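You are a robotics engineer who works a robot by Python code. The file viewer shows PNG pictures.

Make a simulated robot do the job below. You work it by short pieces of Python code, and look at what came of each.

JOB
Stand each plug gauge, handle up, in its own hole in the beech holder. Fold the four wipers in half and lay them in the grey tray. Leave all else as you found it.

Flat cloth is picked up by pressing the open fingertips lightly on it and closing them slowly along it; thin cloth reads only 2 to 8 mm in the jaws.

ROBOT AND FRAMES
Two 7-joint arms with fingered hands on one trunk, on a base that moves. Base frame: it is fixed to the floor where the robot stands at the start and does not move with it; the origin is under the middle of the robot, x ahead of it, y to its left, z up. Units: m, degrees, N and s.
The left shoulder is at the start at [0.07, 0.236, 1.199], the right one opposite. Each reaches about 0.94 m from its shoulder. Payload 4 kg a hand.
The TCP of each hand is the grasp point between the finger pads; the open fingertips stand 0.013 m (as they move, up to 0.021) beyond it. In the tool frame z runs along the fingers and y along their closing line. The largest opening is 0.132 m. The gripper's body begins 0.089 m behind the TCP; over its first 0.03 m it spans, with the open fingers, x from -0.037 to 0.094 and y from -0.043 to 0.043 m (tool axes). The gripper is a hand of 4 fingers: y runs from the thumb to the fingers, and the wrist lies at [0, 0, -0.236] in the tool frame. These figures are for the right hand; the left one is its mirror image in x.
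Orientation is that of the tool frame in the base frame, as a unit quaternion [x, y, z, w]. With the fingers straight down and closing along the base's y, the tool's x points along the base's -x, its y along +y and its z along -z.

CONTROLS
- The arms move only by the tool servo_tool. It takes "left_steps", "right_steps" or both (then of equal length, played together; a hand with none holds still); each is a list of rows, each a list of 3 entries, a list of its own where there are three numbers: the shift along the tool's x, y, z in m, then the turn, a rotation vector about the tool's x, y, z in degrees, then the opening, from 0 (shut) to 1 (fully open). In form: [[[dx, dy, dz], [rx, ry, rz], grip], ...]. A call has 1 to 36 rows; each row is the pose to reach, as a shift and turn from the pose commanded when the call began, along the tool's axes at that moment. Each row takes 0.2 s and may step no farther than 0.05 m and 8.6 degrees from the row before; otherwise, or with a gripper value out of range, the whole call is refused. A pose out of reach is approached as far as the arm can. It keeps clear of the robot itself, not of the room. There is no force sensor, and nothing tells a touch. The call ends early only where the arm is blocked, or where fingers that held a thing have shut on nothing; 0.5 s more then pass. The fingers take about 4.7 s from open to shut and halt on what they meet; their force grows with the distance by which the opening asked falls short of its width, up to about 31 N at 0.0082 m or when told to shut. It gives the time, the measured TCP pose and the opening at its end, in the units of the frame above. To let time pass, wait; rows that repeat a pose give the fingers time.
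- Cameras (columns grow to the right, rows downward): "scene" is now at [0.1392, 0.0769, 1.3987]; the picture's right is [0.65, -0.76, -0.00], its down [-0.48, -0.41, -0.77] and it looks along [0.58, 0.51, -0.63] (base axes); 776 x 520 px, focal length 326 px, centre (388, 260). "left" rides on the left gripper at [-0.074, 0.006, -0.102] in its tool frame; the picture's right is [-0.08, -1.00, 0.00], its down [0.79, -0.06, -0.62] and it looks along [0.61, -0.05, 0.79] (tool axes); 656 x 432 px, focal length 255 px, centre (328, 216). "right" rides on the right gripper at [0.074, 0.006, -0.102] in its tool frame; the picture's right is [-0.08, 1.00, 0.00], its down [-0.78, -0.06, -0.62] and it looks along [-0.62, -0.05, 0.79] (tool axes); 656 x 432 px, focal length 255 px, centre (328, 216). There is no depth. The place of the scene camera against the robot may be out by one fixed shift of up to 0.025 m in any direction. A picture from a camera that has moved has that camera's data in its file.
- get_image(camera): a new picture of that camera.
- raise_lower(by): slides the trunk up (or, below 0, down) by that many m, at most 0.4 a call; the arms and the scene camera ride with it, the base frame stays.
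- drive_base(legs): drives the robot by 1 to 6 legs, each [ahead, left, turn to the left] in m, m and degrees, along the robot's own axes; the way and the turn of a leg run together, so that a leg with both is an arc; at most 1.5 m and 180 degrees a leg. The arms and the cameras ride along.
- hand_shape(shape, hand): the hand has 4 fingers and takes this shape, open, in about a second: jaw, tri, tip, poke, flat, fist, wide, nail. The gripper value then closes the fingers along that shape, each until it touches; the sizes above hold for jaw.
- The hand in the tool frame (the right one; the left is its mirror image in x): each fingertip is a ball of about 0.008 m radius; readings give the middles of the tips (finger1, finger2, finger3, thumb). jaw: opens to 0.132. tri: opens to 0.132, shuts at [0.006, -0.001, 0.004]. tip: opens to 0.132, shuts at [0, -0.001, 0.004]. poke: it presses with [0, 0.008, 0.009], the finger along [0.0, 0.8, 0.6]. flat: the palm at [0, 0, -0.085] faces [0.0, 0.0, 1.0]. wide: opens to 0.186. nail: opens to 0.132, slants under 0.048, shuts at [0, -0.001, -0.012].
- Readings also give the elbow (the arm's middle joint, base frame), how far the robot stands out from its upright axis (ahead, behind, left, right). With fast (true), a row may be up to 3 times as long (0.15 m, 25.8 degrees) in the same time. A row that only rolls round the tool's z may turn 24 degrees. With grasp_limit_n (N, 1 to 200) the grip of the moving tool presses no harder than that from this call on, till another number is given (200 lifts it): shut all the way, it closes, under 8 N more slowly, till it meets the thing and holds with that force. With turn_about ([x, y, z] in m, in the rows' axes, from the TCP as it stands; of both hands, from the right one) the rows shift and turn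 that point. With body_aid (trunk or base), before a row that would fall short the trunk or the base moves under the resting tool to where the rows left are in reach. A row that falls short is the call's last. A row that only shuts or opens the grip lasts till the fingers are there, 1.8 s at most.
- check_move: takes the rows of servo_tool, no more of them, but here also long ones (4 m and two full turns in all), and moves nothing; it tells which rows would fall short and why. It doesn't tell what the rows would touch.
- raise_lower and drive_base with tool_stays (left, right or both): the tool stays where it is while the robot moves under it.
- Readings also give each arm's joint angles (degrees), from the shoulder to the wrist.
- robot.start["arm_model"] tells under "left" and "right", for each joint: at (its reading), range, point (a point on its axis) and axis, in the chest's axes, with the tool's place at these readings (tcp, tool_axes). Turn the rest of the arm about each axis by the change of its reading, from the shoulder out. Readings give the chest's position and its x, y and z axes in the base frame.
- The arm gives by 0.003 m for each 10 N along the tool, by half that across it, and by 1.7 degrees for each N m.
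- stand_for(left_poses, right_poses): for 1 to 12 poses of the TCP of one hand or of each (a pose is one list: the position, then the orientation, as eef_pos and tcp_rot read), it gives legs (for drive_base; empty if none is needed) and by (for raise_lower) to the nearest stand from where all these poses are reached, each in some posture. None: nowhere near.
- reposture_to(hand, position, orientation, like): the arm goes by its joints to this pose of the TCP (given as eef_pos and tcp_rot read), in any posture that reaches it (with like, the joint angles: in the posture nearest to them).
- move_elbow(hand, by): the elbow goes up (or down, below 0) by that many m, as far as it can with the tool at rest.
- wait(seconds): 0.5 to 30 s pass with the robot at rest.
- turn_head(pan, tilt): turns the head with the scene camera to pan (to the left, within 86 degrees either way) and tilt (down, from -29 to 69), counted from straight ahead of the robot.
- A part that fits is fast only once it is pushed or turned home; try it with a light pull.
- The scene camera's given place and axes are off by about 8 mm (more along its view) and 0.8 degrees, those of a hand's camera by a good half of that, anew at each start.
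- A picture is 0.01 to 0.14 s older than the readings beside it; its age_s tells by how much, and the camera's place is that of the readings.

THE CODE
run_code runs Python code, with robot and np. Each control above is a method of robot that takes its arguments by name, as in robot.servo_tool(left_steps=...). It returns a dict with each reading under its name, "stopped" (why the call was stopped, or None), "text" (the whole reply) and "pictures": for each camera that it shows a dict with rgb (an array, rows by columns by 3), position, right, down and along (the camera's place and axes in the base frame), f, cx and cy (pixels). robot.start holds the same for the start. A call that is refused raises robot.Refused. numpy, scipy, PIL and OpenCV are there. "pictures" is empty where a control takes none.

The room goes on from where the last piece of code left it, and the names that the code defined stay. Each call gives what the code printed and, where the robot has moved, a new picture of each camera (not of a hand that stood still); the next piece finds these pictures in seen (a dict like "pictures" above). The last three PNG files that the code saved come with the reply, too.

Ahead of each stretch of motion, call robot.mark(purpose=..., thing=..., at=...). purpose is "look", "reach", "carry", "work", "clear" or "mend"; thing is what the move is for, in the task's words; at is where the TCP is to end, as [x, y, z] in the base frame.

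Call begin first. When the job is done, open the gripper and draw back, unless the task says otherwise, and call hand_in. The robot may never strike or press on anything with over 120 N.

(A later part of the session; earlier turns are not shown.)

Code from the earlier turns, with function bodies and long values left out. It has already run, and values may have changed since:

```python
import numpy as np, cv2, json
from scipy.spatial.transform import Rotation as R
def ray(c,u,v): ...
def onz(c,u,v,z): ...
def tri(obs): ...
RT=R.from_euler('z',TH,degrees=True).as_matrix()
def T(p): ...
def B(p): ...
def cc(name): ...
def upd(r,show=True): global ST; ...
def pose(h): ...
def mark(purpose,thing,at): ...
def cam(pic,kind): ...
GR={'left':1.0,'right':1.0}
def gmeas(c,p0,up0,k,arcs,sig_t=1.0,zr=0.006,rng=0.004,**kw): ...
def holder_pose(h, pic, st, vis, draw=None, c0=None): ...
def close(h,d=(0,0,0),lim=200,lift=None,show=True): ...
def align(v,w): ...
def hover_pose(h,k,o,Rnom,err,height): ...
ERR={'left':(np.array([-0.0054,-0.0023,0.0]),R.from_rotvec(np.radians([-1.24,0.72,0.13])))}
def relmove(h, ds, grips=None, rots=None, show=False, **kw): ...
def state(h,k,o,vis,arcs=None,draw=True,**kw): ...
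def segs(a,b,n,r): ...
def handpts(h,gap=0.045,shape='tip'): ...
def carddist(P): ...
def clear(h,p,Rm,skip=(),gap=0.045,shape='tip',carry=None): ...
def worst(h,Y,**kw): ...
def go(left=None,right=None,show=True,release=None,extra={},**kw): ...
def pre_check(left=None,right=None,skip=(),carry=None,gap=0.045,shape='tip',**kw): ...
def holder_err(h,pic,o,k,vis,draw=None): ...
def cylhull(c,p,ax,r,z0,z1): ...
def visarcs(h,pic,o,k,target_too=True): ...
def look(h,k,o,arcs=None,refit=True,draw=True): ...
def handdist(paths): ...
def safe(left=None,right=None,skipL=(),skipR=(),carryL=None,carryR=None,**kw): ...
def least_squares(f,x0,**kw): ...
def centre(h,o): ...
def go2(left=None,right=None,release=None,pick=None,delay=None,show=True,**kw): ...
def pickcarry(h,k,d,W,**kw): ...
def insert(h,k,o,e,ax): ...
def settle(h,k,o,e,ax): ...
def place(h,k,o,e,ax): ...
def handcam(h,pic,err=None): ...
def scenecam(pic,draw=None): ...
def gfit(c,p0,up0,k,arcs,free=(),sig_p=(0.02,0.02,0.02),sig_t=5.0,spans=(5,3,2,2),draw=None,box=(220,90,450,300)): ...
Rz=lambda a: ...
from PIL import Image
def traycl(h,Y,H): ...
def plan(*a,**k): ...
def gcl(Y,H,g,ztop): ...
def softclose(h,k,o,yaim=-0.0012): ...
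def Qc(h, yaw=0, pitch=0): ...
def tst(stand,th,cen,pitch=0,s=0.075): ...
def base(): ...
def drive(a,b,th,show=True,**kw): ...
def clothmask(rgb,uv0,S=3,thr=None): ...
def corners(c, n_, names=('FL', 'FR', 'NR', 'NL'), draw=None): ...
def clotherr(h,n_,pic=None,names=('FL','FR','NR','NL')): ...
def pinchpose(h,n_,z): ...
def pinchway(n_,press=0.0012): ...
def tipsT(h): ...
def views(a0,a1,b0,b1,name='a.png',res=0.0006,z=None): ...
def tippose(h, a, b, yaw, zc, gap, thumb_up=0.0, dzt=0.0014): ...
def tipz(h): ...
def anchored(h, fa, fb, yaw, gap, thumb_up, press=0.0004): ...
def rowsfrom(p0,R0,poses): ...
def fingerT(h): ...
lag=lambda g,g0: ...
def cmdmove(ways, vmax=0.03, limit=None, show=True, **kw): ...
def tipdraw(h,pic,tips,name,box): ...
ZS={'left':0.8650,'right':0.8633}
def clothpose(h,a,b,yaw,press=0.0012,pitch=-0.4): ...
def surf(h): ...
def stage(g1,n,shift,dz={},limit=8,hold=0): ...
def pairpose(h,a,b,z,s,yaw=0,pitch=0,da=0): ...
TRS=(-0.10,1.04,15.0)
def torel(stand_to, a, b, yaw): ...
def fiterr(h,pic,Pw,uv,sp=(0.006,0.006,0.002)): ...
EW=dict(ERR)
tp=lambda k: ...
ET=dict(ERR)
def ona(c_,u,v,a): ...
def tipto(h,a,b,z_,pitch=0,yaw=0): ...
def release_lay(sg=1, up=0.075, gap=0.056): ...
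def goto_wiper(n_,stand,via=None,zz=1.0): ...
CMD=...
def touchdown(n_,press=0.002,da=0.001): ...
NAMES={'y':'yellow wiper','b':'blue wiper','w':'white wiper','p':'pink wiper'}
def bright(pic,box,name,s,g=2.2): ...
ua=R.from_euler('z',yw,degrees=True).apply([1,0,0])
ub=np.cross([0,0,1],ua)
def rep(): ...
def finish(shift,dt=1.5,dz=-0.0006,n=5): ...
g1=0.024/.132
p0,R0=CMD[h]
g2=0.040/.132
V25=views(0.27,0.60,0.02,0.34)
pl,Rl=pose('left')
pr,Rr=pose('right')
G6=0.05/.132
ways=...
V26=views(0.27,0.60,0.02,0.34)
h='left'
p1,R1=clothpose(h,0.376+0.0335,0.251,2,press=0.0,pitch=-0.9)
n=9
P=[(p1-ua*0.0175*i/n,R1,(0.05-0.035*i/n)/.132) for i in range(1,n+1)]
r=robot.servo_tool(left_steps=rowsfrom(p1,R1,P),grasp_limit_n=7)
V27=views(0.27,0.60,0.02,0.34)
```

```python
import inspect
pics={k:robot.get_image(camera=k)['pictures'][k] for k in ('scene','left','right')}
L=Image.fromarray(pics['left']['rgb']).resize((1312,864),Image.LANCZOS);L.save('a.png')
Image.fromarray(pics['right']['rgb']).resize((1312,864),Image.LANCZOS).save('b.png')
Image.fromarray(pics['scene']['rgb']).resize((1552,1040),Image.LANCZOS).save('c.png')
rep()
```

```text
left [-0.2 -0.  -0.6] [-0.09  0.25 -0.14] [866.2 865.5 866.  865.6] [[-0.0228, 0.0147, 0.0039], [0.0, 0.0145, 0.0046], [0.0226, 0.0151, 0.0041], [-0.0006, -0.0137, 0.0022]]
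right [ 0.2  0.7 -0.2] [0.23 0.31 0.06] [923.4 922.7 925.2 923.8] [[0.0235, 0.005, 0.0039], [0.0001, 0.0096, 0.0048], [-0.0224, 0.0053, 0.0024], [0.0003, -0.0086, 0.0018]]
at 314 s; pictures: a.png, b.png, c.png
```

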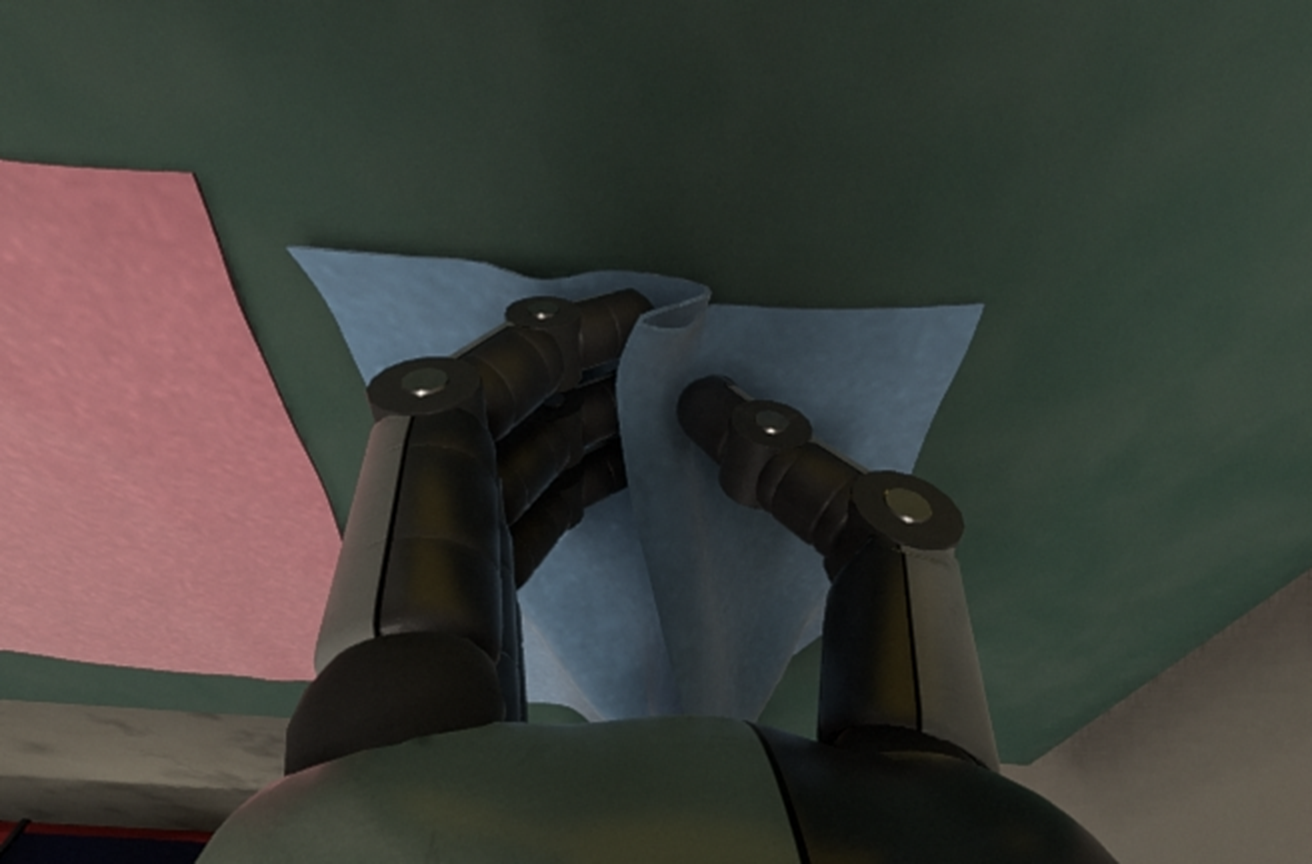

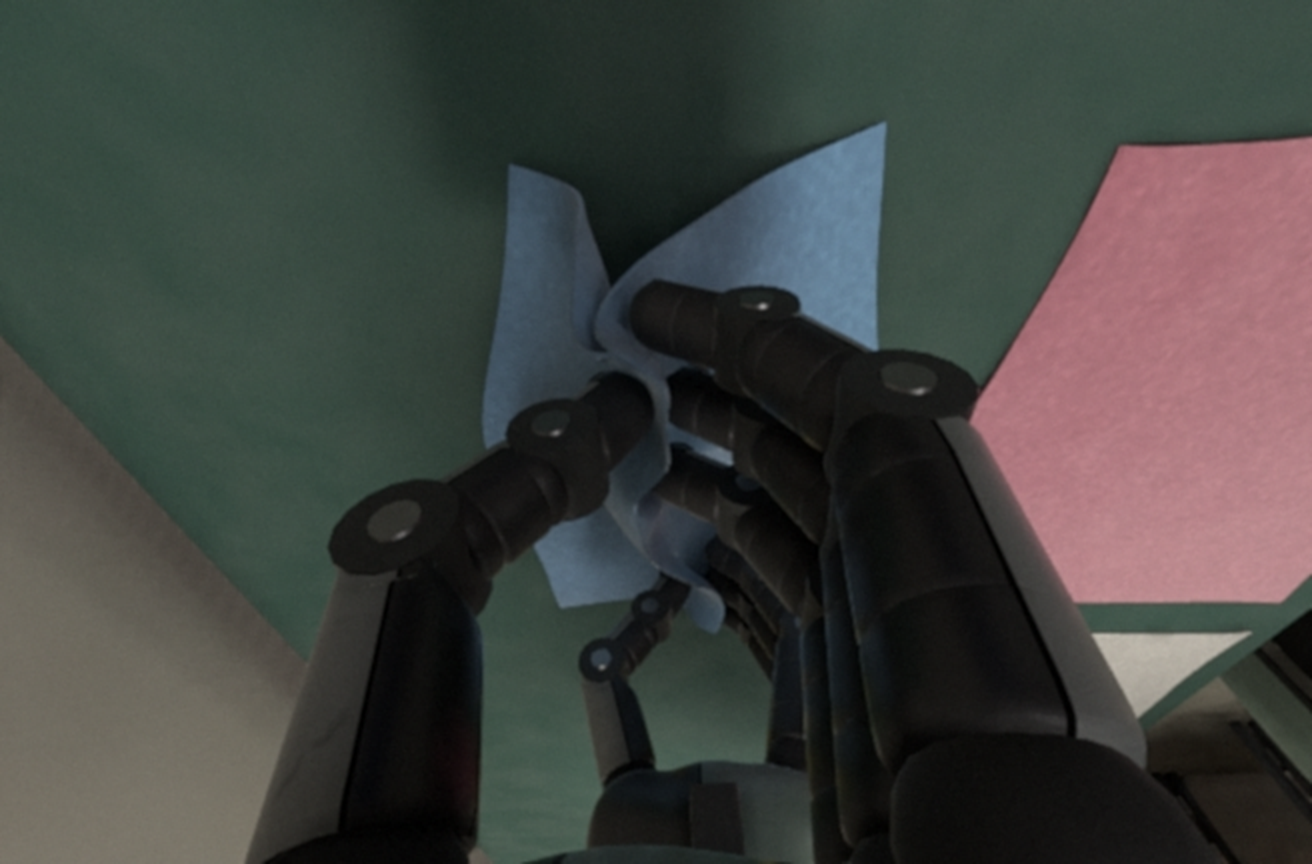

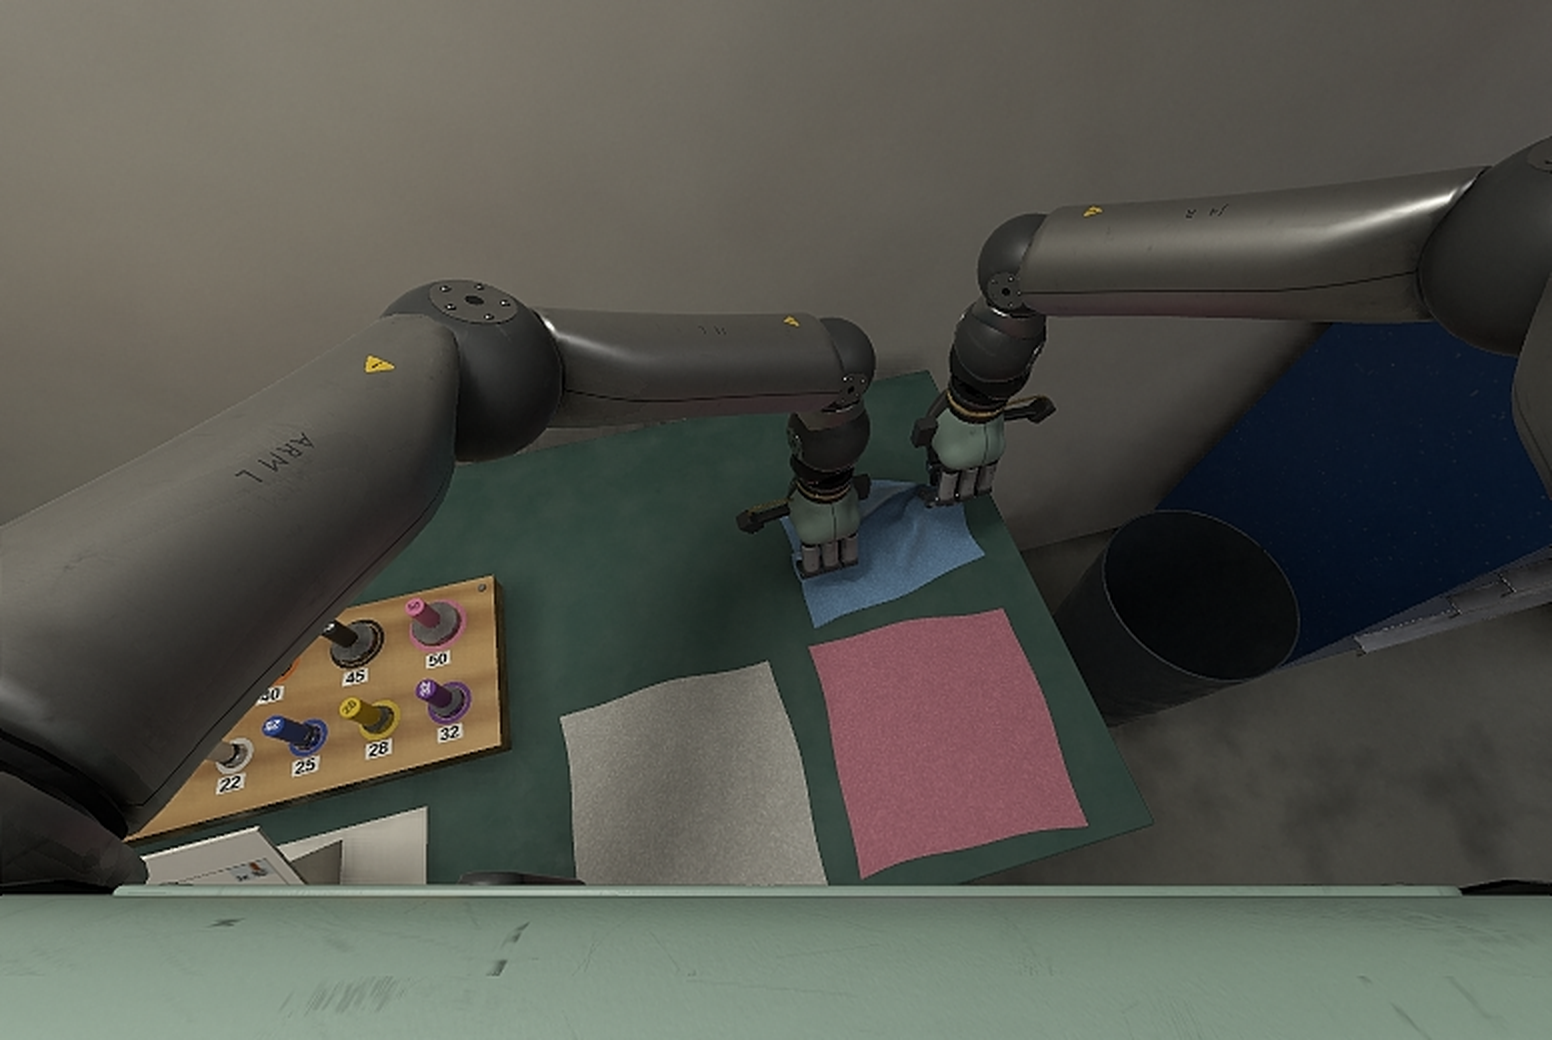

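```python
mark('reach',NAMES['blue'] if 'blue' in NAMES else 'blue wiper',CMD['left'][0])
r=stage({'left':0.0},1,{'left':-0.005},limit=7,hold=2)
pic=robot.get_image(camera='left')['pictures']['left']
Image.fromarray(pic['rgb'][100:330,200:480]).resize((1120,920),Image.LANCZOS).save('a.png')
print(NAMES)
```

```text
t 315.0 stopped None base [-0.0936  0.422 ] -14.71 chest z 1.4422
  left [0.3889 0.2524 0.8779] yaw,tilts [-88.3  -0.3   0.7] gap 0.0096 elbow [0.327 0.496 1.321] [71.2, -5.0, -111.1, 57.8, -64.4, -6.6, -8.8]
  right [0.4031 0.0885 0.9351] yaw,tilts [91.7  1.   1.1] gap 0.0026 elbow [ 0.191 -0.028  1.399] [85.1, 26.6, -119.5, 77.5, -58.0, 3.4, -53.5]
left [-0.1  0.  -0.3] [-0.09  0.25 -0.14] [866.5 865.9 866.2 867.3] [[-0.0227, 0.0104, 0.0038], [-0.0002, 0.0101, 0.0044], [0.0226, 0.0101, 0.0041], [0.0002, -0.0093, 0.0009]]
{'y': 'yellow wiper', 'b': 'blue wiper', 'w': 'white wiper', 'p': 'pink wiper'}
at 315 s; pictures: scene, left, a.png
```

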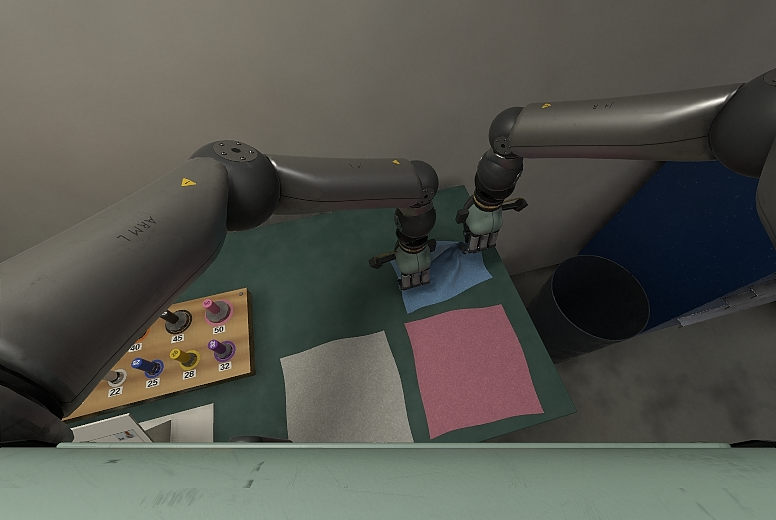

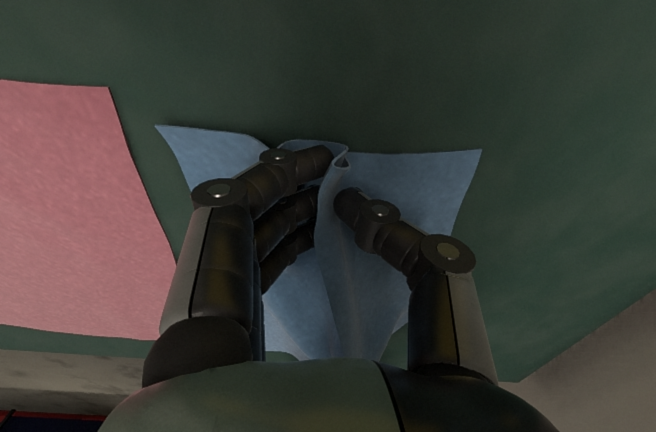

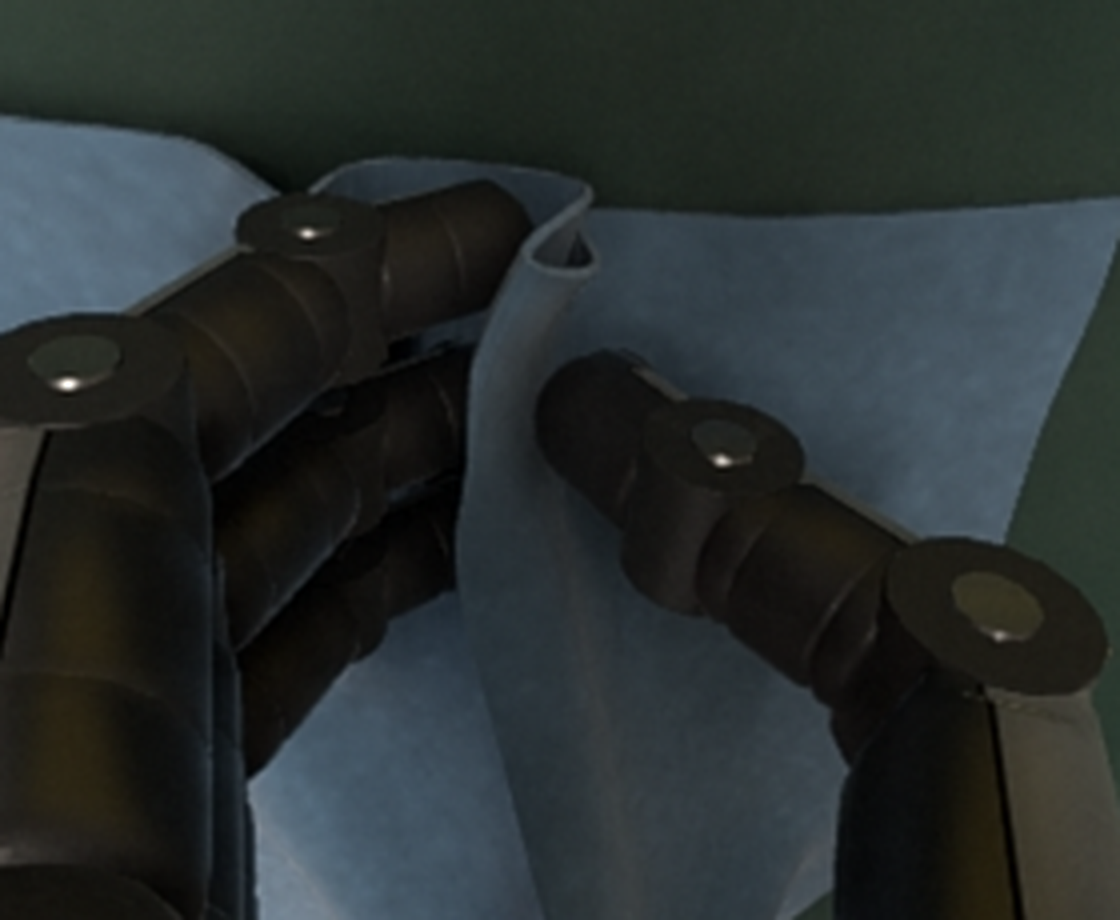

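```python
pl,Rl=CMD['left'];pr,Rr=CMD['right']
tl=np.array([0.404,0.2535,0.975]);tr=np.array([pr[0],pr[1],0.975])
mark('carry',NAMES['b'],tl)
PL=[(pl,Rl,0.0)]*2
zs=[0.003,0.008,0.014,0.021,0.03,0.04,0.051,0.063,0.075,0.087,0.0968]
for z_ in zs:
    f=z_/zs[-1];PL.append((np.array([pl[0]+(tl[0]-pl[0])*min(1,f*1.6),pl[1]+(tl[1]-pl[1])*f,pl[2]+z_]),Rl,0.0))
PR=[(np.array([pr[0],pr[1],max(pr[2],p[2])]),Rr,0.0) for p,_,_ in PL]
r=robot.servo_tool(left_steps=rowsfrom(pl,Rl,PL),right_steps=rowsfrom(pr,Rr,PR),grasp_limit_n=7);upd(r)
CMD['left']=PL[-1][:2];CMD['right']=PR[-1][:2];rep()
```

```text
t 318.2 stopped None base [-0.0936  0.422 ] -14.71 chest z 1.4427
  left [0.4045 0.2545 0.9755] yaw,tilts [-88.2  -0.4   0.7] gap 0.005 elbow [0.353 0.518 1.376] [80.2, -0.3, -104.5, 69.1, -73.6, -4.8, -3.7]
  right [0.4033 0.0884 0.9757] yaw,tilts [91.7  0.4  1. ] gap 0.0026 elbow [ 0.185 -0.04   1.427] [89.9, 28.7, -119.2, 82.8, -60.5, 4.2, -51.2]
left [0.5 1.  0.5] [-0.1   0.09 -0.06] [963.8 963.  964.1 965.1] [[-0.0232, 0.0064, 0.004], [-0.0002, 0.0095, 0.0049], [0.0236, 0.007, 0.0038], [-0.0003, -0.0071, 0.0008]]
right [0.4 0.6 0.7] [ 0.11 -0.25  0.05] [963.9 963.1 965.6 964.4] [[0.0235, 0.005, 0.0039], [0.0001, 0.0096, 0.0048], [-0.0224, 0.0053, 0.0024], [0.0003, -0.0086, 0.0018]]
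at 318 s; pictures: scene, right, left
```

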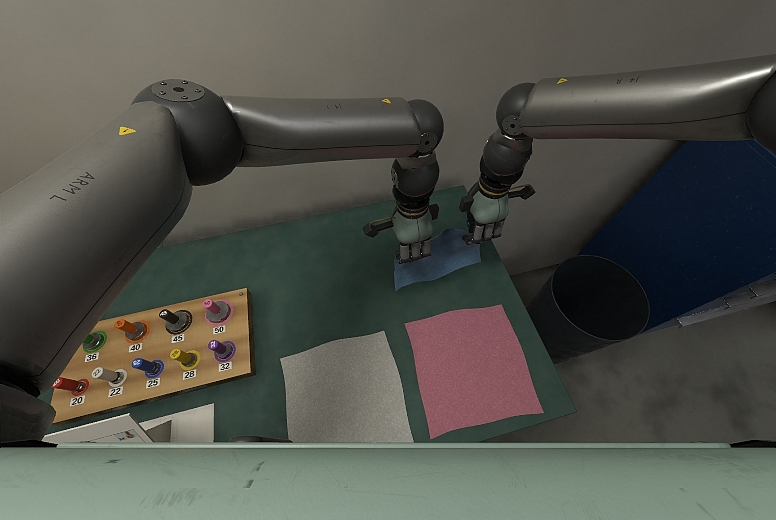

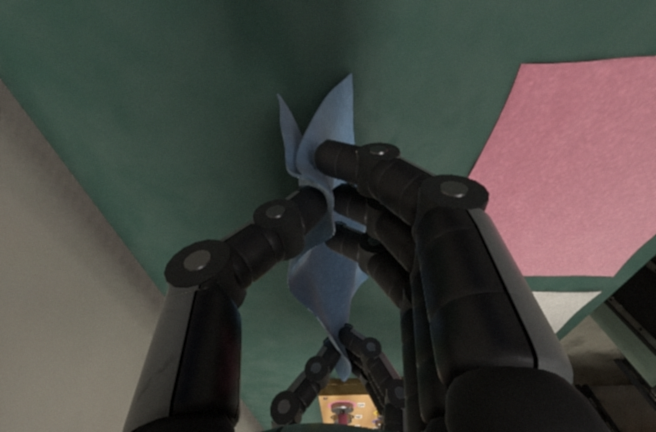

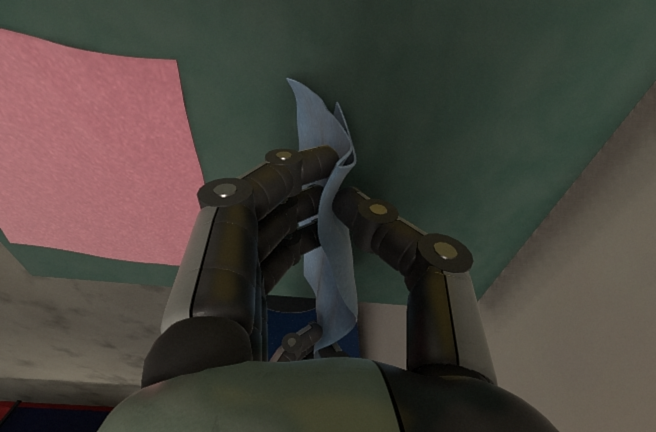

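```python
pics={k:robot.get_image(camera=k)['pictures'][k] for k in ('scene','left','right')}
def big(im,box,s=4,g=1.5):
    x0,y0,x1,y1=box;a=np.clip(im[y0:y1,x0:x1].astype(float)*g,0,255).astype(np.uint8)
    return np.array(Image.fromarray(a).resize(((x1-x0)*s,(y1-y0)*s),Image.LANCZOS))
Image.fromarray(np.hstack([big(pics['left']['rgb'],(250,60,410,380),3),big(pics['right']['rgb'],(250,60,410,380),3)])).save('a.png')
Image.fromarray(big(pics['scene']['rgb'],(370,200,520,310),8)).save('b.png')
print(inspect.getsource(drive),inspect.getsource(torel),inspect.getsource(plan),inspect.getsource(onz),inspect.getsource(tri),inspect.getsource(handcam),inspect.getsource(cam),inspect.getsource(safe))
print(ET,EW,ERR)
```

```text
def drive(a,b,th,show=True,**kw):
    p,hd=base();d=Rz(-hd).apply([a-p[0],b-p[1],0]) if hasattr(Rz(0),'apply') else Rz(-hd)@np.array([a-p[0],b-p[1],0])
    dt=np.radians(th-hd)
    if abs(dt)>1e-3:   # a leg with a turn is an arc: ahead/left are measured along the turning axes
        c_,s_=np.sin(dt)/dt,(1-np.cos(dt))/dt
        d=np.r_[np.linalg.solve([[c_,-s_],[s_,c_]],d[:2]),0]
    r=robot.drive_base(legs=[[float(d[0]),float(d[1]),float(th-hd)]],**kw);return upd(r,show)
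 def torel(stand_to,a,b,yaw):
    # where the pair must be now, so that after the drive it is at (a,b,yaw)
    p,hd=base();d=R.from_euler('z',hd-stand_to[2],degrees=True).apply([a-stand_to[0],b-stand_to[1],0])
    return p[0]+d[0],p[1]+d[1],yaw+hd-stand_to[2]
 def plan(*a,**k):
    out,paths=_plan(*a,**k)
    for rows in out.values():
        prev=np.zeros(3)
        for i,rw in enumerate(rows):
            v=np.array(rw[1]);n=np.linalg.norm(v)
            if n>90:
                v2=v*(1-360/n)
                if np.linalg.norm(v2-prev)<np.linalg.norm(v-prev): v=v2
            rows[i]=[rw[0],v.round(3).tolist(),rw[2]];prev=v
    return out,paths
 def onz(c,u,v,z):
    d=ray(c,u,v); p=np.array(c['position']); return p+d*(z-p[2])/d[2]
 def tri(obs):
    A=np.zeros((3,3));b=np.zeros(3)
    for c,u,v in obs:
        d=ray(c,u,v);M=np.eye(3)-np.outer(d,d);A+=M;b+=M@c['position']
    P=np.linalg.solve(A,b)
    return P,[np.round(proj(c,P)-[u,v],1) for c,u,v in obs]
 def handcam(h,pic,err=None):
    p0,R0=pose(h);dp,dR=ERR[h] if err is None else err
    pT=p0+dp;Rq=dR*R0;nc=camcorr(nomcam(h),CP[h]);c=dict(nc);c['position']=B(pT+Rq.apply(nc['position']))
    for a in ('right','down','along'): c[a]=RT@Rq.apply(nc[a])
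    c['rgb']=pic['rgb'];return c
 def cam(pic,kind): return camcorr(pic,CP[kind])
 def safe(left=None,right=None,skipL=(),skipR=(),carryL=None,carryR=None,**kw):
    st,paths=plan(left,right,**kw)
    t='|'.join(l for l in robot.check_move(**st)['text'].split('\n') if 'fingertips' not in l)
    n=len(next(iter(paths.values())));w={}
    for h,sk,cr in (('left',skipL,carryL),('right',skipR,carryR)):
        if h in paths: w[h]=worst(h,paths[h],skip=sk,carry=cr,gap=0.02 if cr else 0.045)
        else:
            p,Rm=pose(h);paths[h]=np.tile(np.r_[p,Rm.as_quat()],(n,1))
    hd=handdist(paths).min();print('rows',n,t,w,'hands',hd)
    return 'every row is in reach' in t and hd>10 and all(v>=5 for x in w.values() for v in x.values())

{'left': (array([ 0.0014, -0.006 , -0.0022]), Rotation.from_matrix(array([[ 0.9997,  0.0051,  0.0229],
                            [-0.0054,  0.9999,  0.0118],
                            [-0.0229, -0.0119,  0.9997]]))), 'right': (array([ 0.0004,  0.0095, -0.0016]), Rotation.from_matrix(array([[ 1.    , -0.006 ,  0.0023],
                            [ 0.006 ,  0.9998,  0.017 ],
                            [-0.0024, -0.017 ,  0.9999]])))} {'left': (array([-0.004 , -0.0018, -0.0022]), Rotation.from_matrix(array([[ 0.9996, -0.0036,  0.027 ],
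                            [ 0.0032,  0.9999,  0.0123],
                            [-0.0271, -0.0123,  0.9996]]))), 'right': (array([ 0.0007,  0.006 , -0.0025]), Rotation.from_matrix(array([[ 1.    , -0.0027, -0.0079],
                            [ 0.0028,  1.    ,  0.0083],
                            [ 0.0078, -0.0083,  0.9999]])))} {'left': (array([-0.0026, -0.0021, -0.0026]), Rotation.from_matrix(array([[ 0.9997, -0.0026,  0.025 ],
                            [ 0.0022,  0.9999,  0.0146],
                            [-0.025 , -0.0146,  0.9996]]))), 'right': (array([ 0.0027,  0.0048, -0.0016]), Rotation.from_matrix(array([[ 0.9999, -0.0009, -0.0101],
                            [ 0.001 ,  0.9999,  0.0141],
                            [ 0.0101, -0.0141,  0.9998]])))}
at 320 s; pictures: a.png, b.png
```

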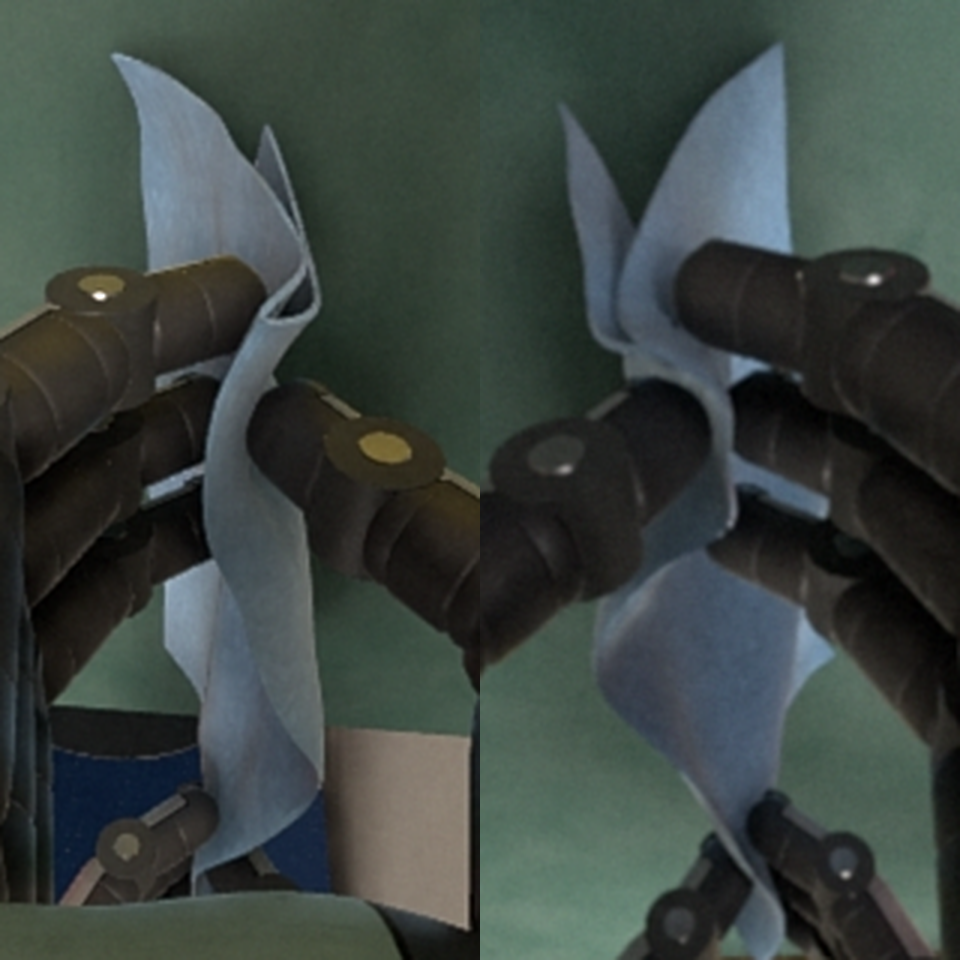

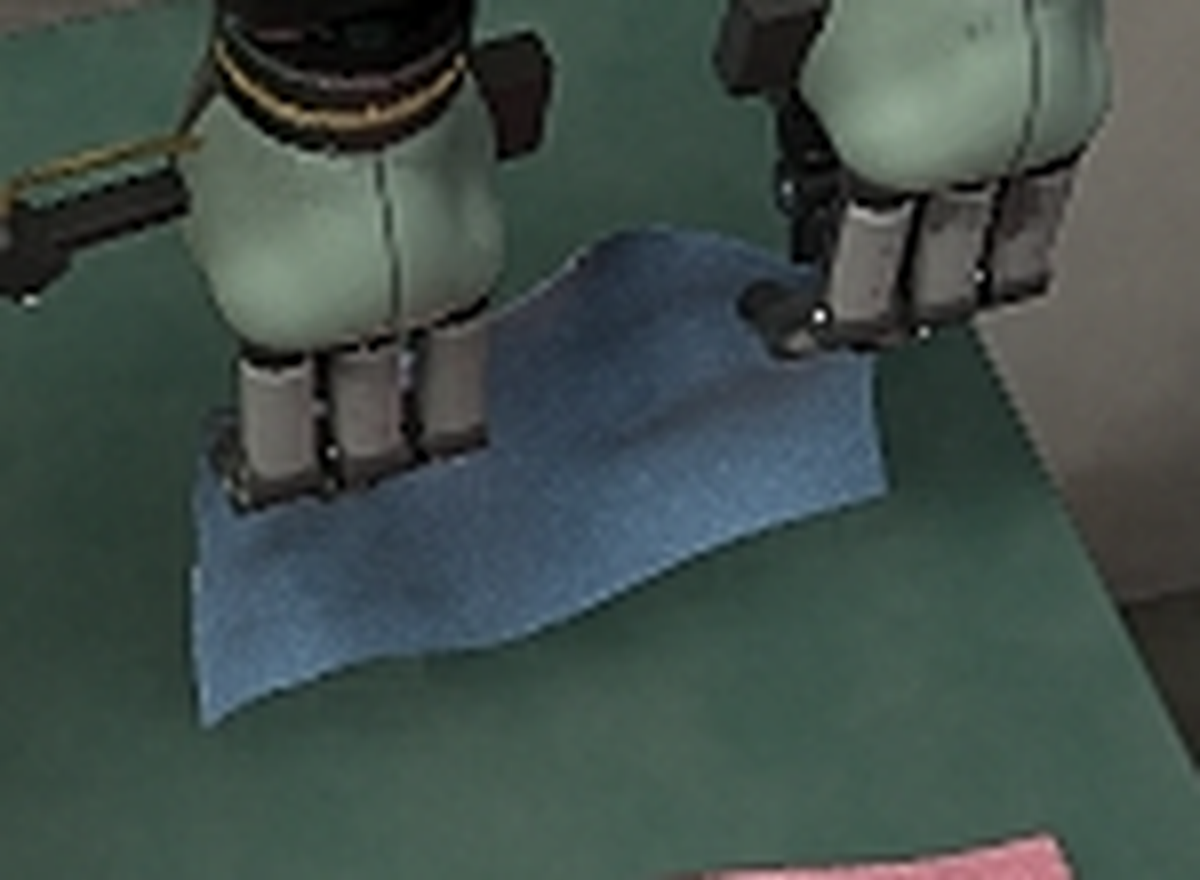

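```python
a1,b1,y1=torel(TRS,0.485,1.2815,0);print(a1,b1,y1)
S_=0.087
ways={}
for h in ('left','right'):
    ways[h]=[(*pairpose(h,0.41,0.178,1.02,0.083,-6),0.0,0.02),(*pairpose(h,a1,b1,1.075,S_,y1),0.0,0.025)]
print(safe(**ways))
st,paths=plan(vmax=0.03,**ways)
d=np.linalg.norm((paths['left'][:,:3]+ERR['left'][0])-(paths['right'][:,:3]+ERR['right'][0]),axis=1);print(d.round(4))
print(paths['left'][:,:3].round(3),paths['right'][:,:3].round(3))
```

```text
0.5341991881611552 0.3418124694893949 -29.713194310990666
rows 14 every row is in reach {'left': {'wall': 24}, 'right': {}} hands 74.0
True
[0.1602 0.1625 0.1648 0.1665 0.1667 0.1666 0.1667 0.1672 0.1679 0.1689 0.1702 0.1718 0.1733 0.174 ]
[[0.407 0.256 0.984]
 [0.413 0.259 1.001]
 [0.421 0.263 1.016]
 [0.433 0.274 1.026]
 [0.449 0.29  1.032]
 [0.465 0.306 1.038]
 [0.481 0.322 1.043]
 [0.497 0.337 1.049]
 [0.513 0.353 1.054]
 [0.529 0.369 1.06 ]
 [0.545 0.385 1.065]
 [0.561 0.401 1.071]
 [0.574 0.414 1.076]
 [0.58  0.419 1.078]] [[0.402 0.089 0.984]
 [0.401 0.09  0.999]
 [0.401 0.092 1.014]
 [0.405 0.103 1.025]
 [0.413 0.119 1.031]
 [0.423 0.136 1.036]
 [0.432 0.154 1.042]
 [0.441 0.171 1.048]
 [0.45  0.189 1.053]
 [0.459 0.206 1.059]
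 [0.468 0.223 1.064]
 [0.477 0.241 1.07 ]
 [0.485 0.255 1.075]
 [0.488 0.261 1.077]]
at 320 s; pictures: scene
```

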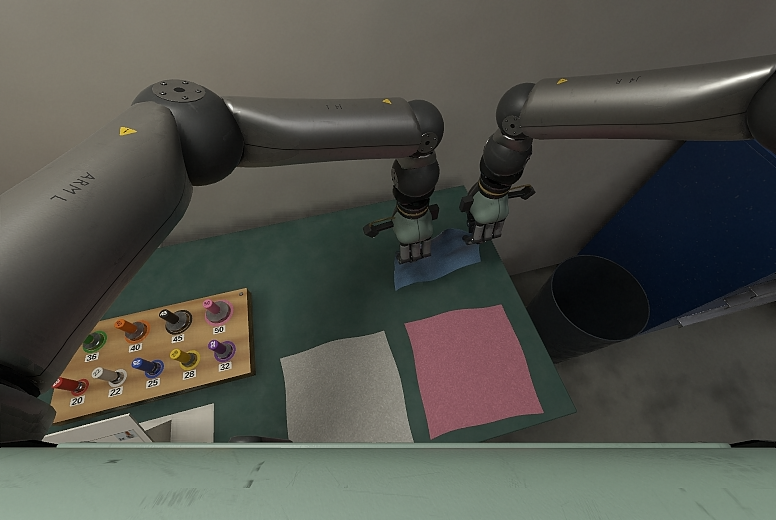

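```python
a1,b1,y1=torel(TRS,0.465,1.2815,0)
ways={}
for h in ('left','right'):
    ways[h]=[(*pairpose(h,0.41,0.178,1.02,0.083,-6),0.0,0.02),(*pairpose(h,a1,b1,1.075,S_,y1),0.0,0.025)]
assert safe(**ways)
mark('carry',NAMES['b'],[0.465,1.37,1.075])
cmdmove(ways,limit=7)
assert ST['left_gripper_width' if 'left_gripper_width' in ST else [k for k in ST if 'left' in k and 'open' in k][0]]>=0 if False else True
drive(*TRS)
CMD={h:pose(h) for h in ('left','right')}
ERR.update(ET)
pics=views(0.18,0.56,1.1,1.46)
```

```text
rows 14 every row is in reach {'left': {}, 'right': {}} hands 74.0
t 323.8 stopped None base [-0.0936  0.422 ] -14.71 chest z 1.4454
  left [0.5623 0.4297 1.077 ] yaw,tilts [-119.5   -1.3    0.7] gap 0.005 elbow [0.377 0.637 1.486] [99.6, 19.4, -119.6, 72.1, -67.3, 14.8, -51.4]
  right [0.4705 0.2721 1.0763] yaw,tilts [60.5  0.5  0.5] gap 0.0026 elbow [0.252 0.099 1.471] [96.0, 3.5, -111.7, 70.0, -71.6, 13.3, -7.5]
t 328.1 stopped None base [-0.1042  1.0427] 15.19 chest z 1.4455
  left [0.4622 1.3764 1.0775] yaw,tilts [-89.6  -0.8   1.2] gap 0.005 elbow [0.199 1.462 1.487] [99.6, 19.3, -119.6, 72.0, -67.4, 14.9, -51.4]
  right [0.4607 1.1938 1.0766] yaw,tilts [90.3  0.7  0.1] gap 0.0026 elbow [0.358 0.934 1.471] [96.0, 3.5, -111.7, 69.9, -71.6, 13.3, -7.5]
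at 328 s; pictures: scene, right, left, a.png
```

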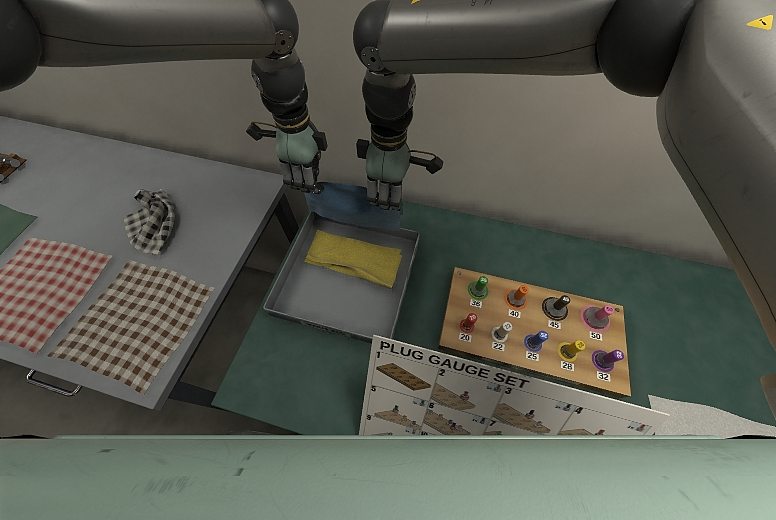

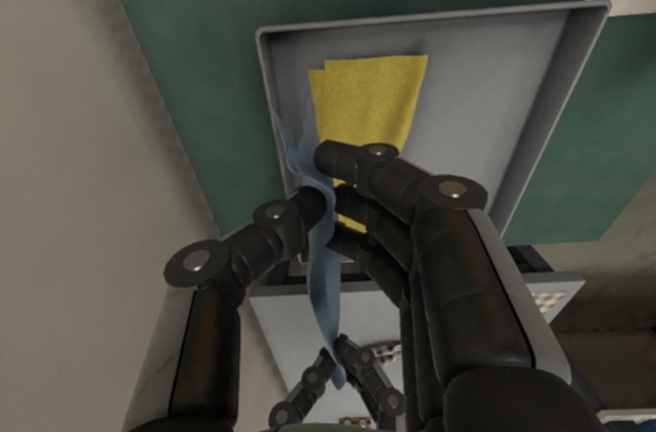

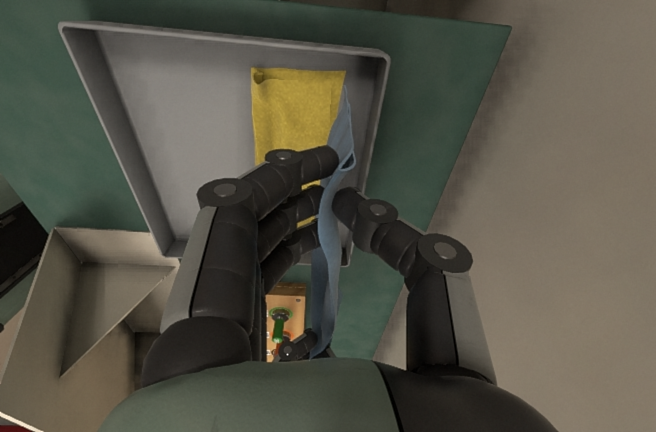

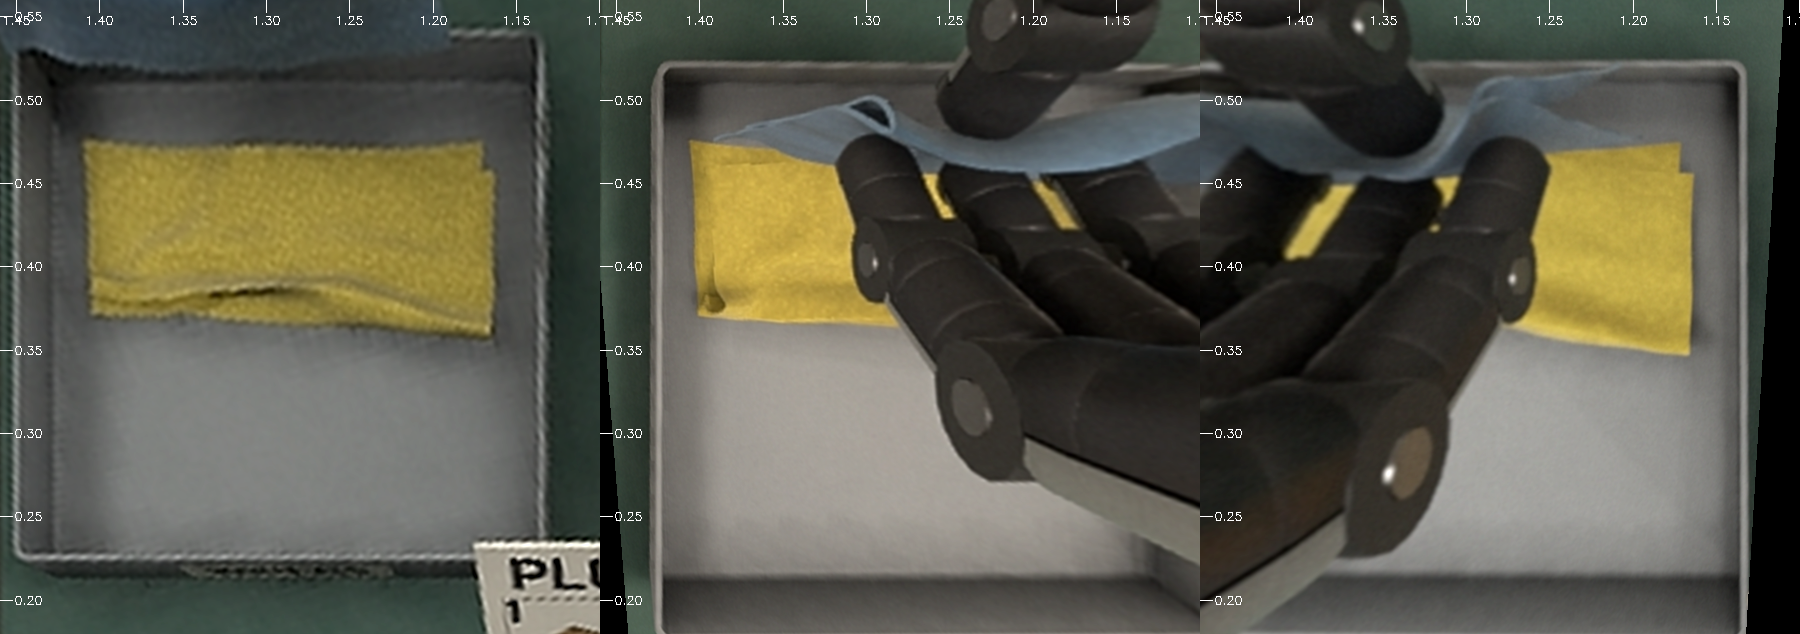

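```python
Image.fromarray(np.hstack([big(pics['left']['rgb'],(300,60,400,200),6,1.8),big(pics['right']['rgb'],(250,60,350,200),6,1.8)])).save('a.png')
Image.fromarray(big(pics['scene']['rgb'],(280,165,430,295),8,1.8)).save('b.png')
for h in ('left','right'): print(h,fingerT(h).round(4))
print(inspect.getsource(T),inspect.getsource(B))
```

```text
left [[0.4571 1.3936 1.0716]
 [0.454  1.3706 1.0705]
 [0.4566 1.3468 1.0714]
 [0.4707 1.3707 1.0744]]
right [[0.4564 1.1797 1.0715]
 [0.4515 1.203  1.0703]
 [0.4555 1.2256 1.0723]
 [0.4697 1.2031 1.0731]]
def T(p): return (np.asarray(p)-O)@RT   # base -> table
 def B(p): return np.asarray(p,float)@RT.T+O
at 328 s; pictures: a.png, b.png
```

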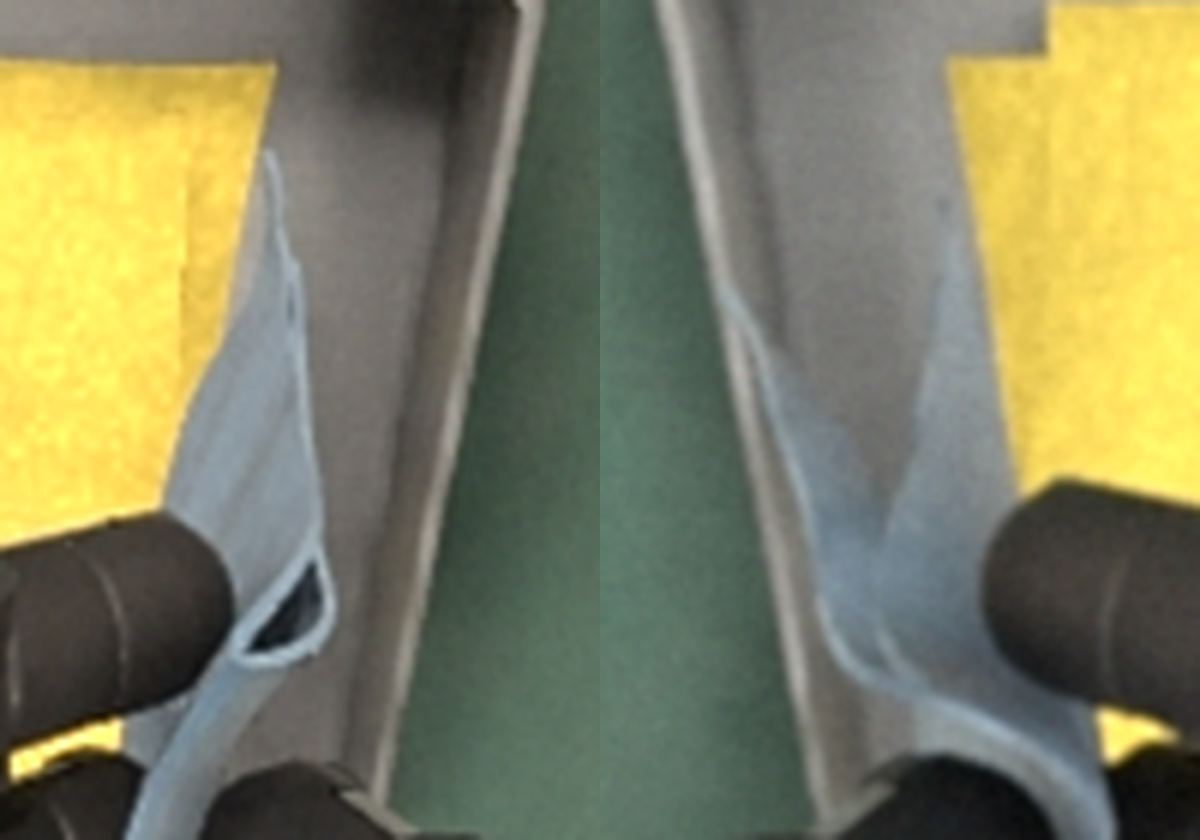

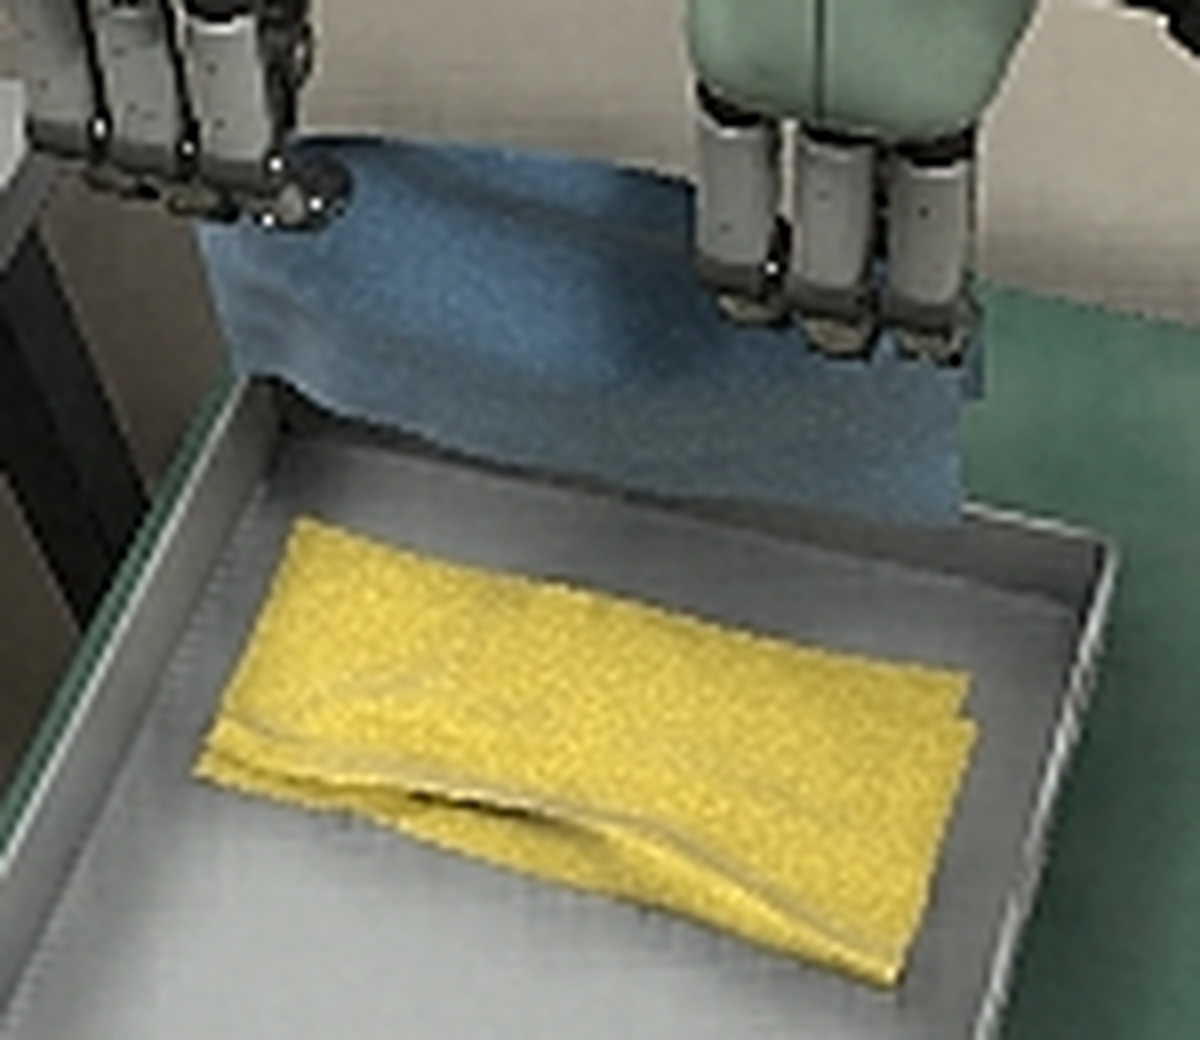

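```python
cs=cam(pics['scene'],'scene');cl=handcam('left',pics['left']);cr=handcam('right',pics['right'])
def S8(x,y): return 280+x/8-0.5,165+y/8-0.5
def L6(x,y): return 300+x/6-0.5,60+y/6-0.5
def R6(x,y): return 250+(x-600)/6-0.5,60+y/6-0.5
for nm,obs in (('NL',[(cs,*S8(238,375)),(cl,*L6(268,148))]),('NR',[(cs,*S8(962,528)),(cr,*R6(945,200))]),('FR',[(cs,*S8(985,400)),(cr,*R6(718,280))])):
    P,e=tri(obs);print(nm,T(P).round(4),e)
# far-left corner: on the plane b = const
for b_ in (1.395,1.40,1.405,1.41):
    d=ray(cl,*L6(296,258))@RT;p=T(cl['position']);print(b_,(p+d*(b_-p[1])/d[1]).round(4))
```

```text
NL [0.4688 1.4091 0.953 ] [array([ 0.4, -0.2]), array([-0.9, -1.2])]
NR [0.4722 1.177  0.9515] [array([-0., -0.]), array([-0. , -0.2])]
FR [0.4981 1.1777 0.9817] [array([-0.2, -0.1]), array([-0. , -0.6])]
1.395 [0.4752 1.395  0.9552]
1.4 [0.4732 1.4    0.9771]
1.405 [0.4713 1.405  0.9989]
1.41 [0.4693 1.41   1.0208]
at 328 s; pictures: none, as the robot has not moved
```

```python
bb={'left':1.364,'right':1.194}
ways={h:[(*tipto(h,0.457,bb[h],1.02,0),0.0,0.025),(*tipto(h,0.451,bb[h],0.988,0),0.0,0.016),(*tipto(h,0.441,bb[h],0.962,3),0.0,0.012),(*tipto(h,0.412,bb[h],0.925,12),0.0,0.014),(*tipto(h,0.385,bb[h],0.902,20),0.0,0.014),(*tipto(h,0.368,bb[h],0.888,27),0.0,0.01)] for h in bb}
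print(safe(**ways))
st,paths=plan(vmax=0.03,**ways)
print(paths['left'][:,:3].round(3))
```

```text
rows 17 every row is in reach {'left': {}, 'right': {}} hands 87.0
True
[[0.461 1.375 1.066]
 [0.459 1.372 1.044]
 [0.456 1.37  1.024]
 [0.453 1.37  1.008]
 [0.45  1.37  0.994]
 [0.446 1.37  0.983]
 [0.442 1.37  0.972]
 [0.436 1.37  0.962]
 [0.428 1.37  0.952]
 [0.42  1.37  0.942]
 [0.411 1.37  0.932]
 [0.401 1.37  0.923]
 [0.391 1.37  0.915]
 [0.382 1.37  0.907]
 [0.375 1.37  0.901]
 [0.368 1.37  0.896]
 [0.366 1.37  0.894]]
at 328 s; pictures: scene
```

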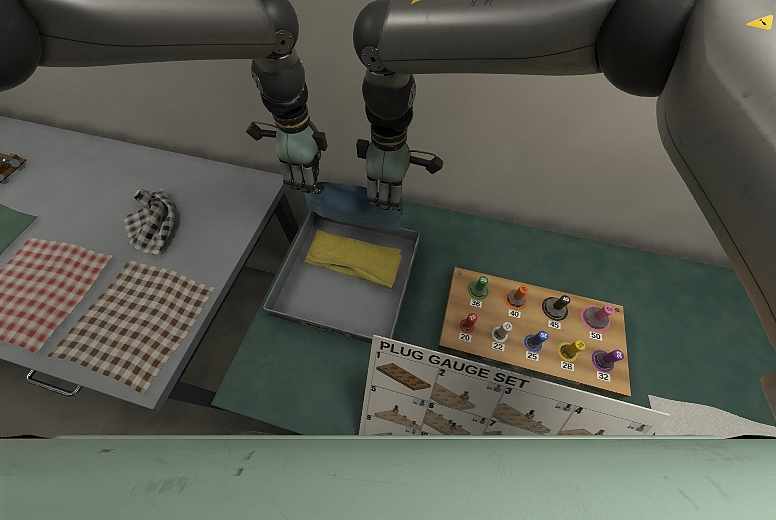

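```python
mark('carry',NAMES['b'],ways['left'][-1][0])
cmdmove({h:ways[h][:3] for h in ways},limit=7)
pics={k:robot.get_image(camera=k)['pictures'][k] for k in ('scene','left','right')}
Image.fromarray(np.hstack([big(pics['left']['rgb'],(270,50,420,200),5,1.5),big(pics['right']['rgb'],(230,50,380,200),5,1.5)])).save('a.png')
Image.fromarray(big(pics['scene']['rgb'],(280,185,430,305),8,1.8)).save('b.png')
```

```text
t 330.1 stopped None base [-0.1042  1.0427] 15.19 chest z 1.4455
  left [0.4409 1.3691 0.9674] yaw,tilts [-89.7  -4.2   0.9] gap 0.005 elbow [0.194 1.474 1.422] [88.7, 21.5, -120.9, 74.3, -56.5, 3.3, -49.9]
  right [0.4418 1.1839 0.9674] yaw,tilts [89.9 -3.   0.9] gap 0.0026 elbow [0.358 0.928 1.405] [85.5, 4.1, -115.5, 71.7, -62.6, 0.4, -4.9]
at 331 s; pictures: scene, right, left, a.png, b.png
```

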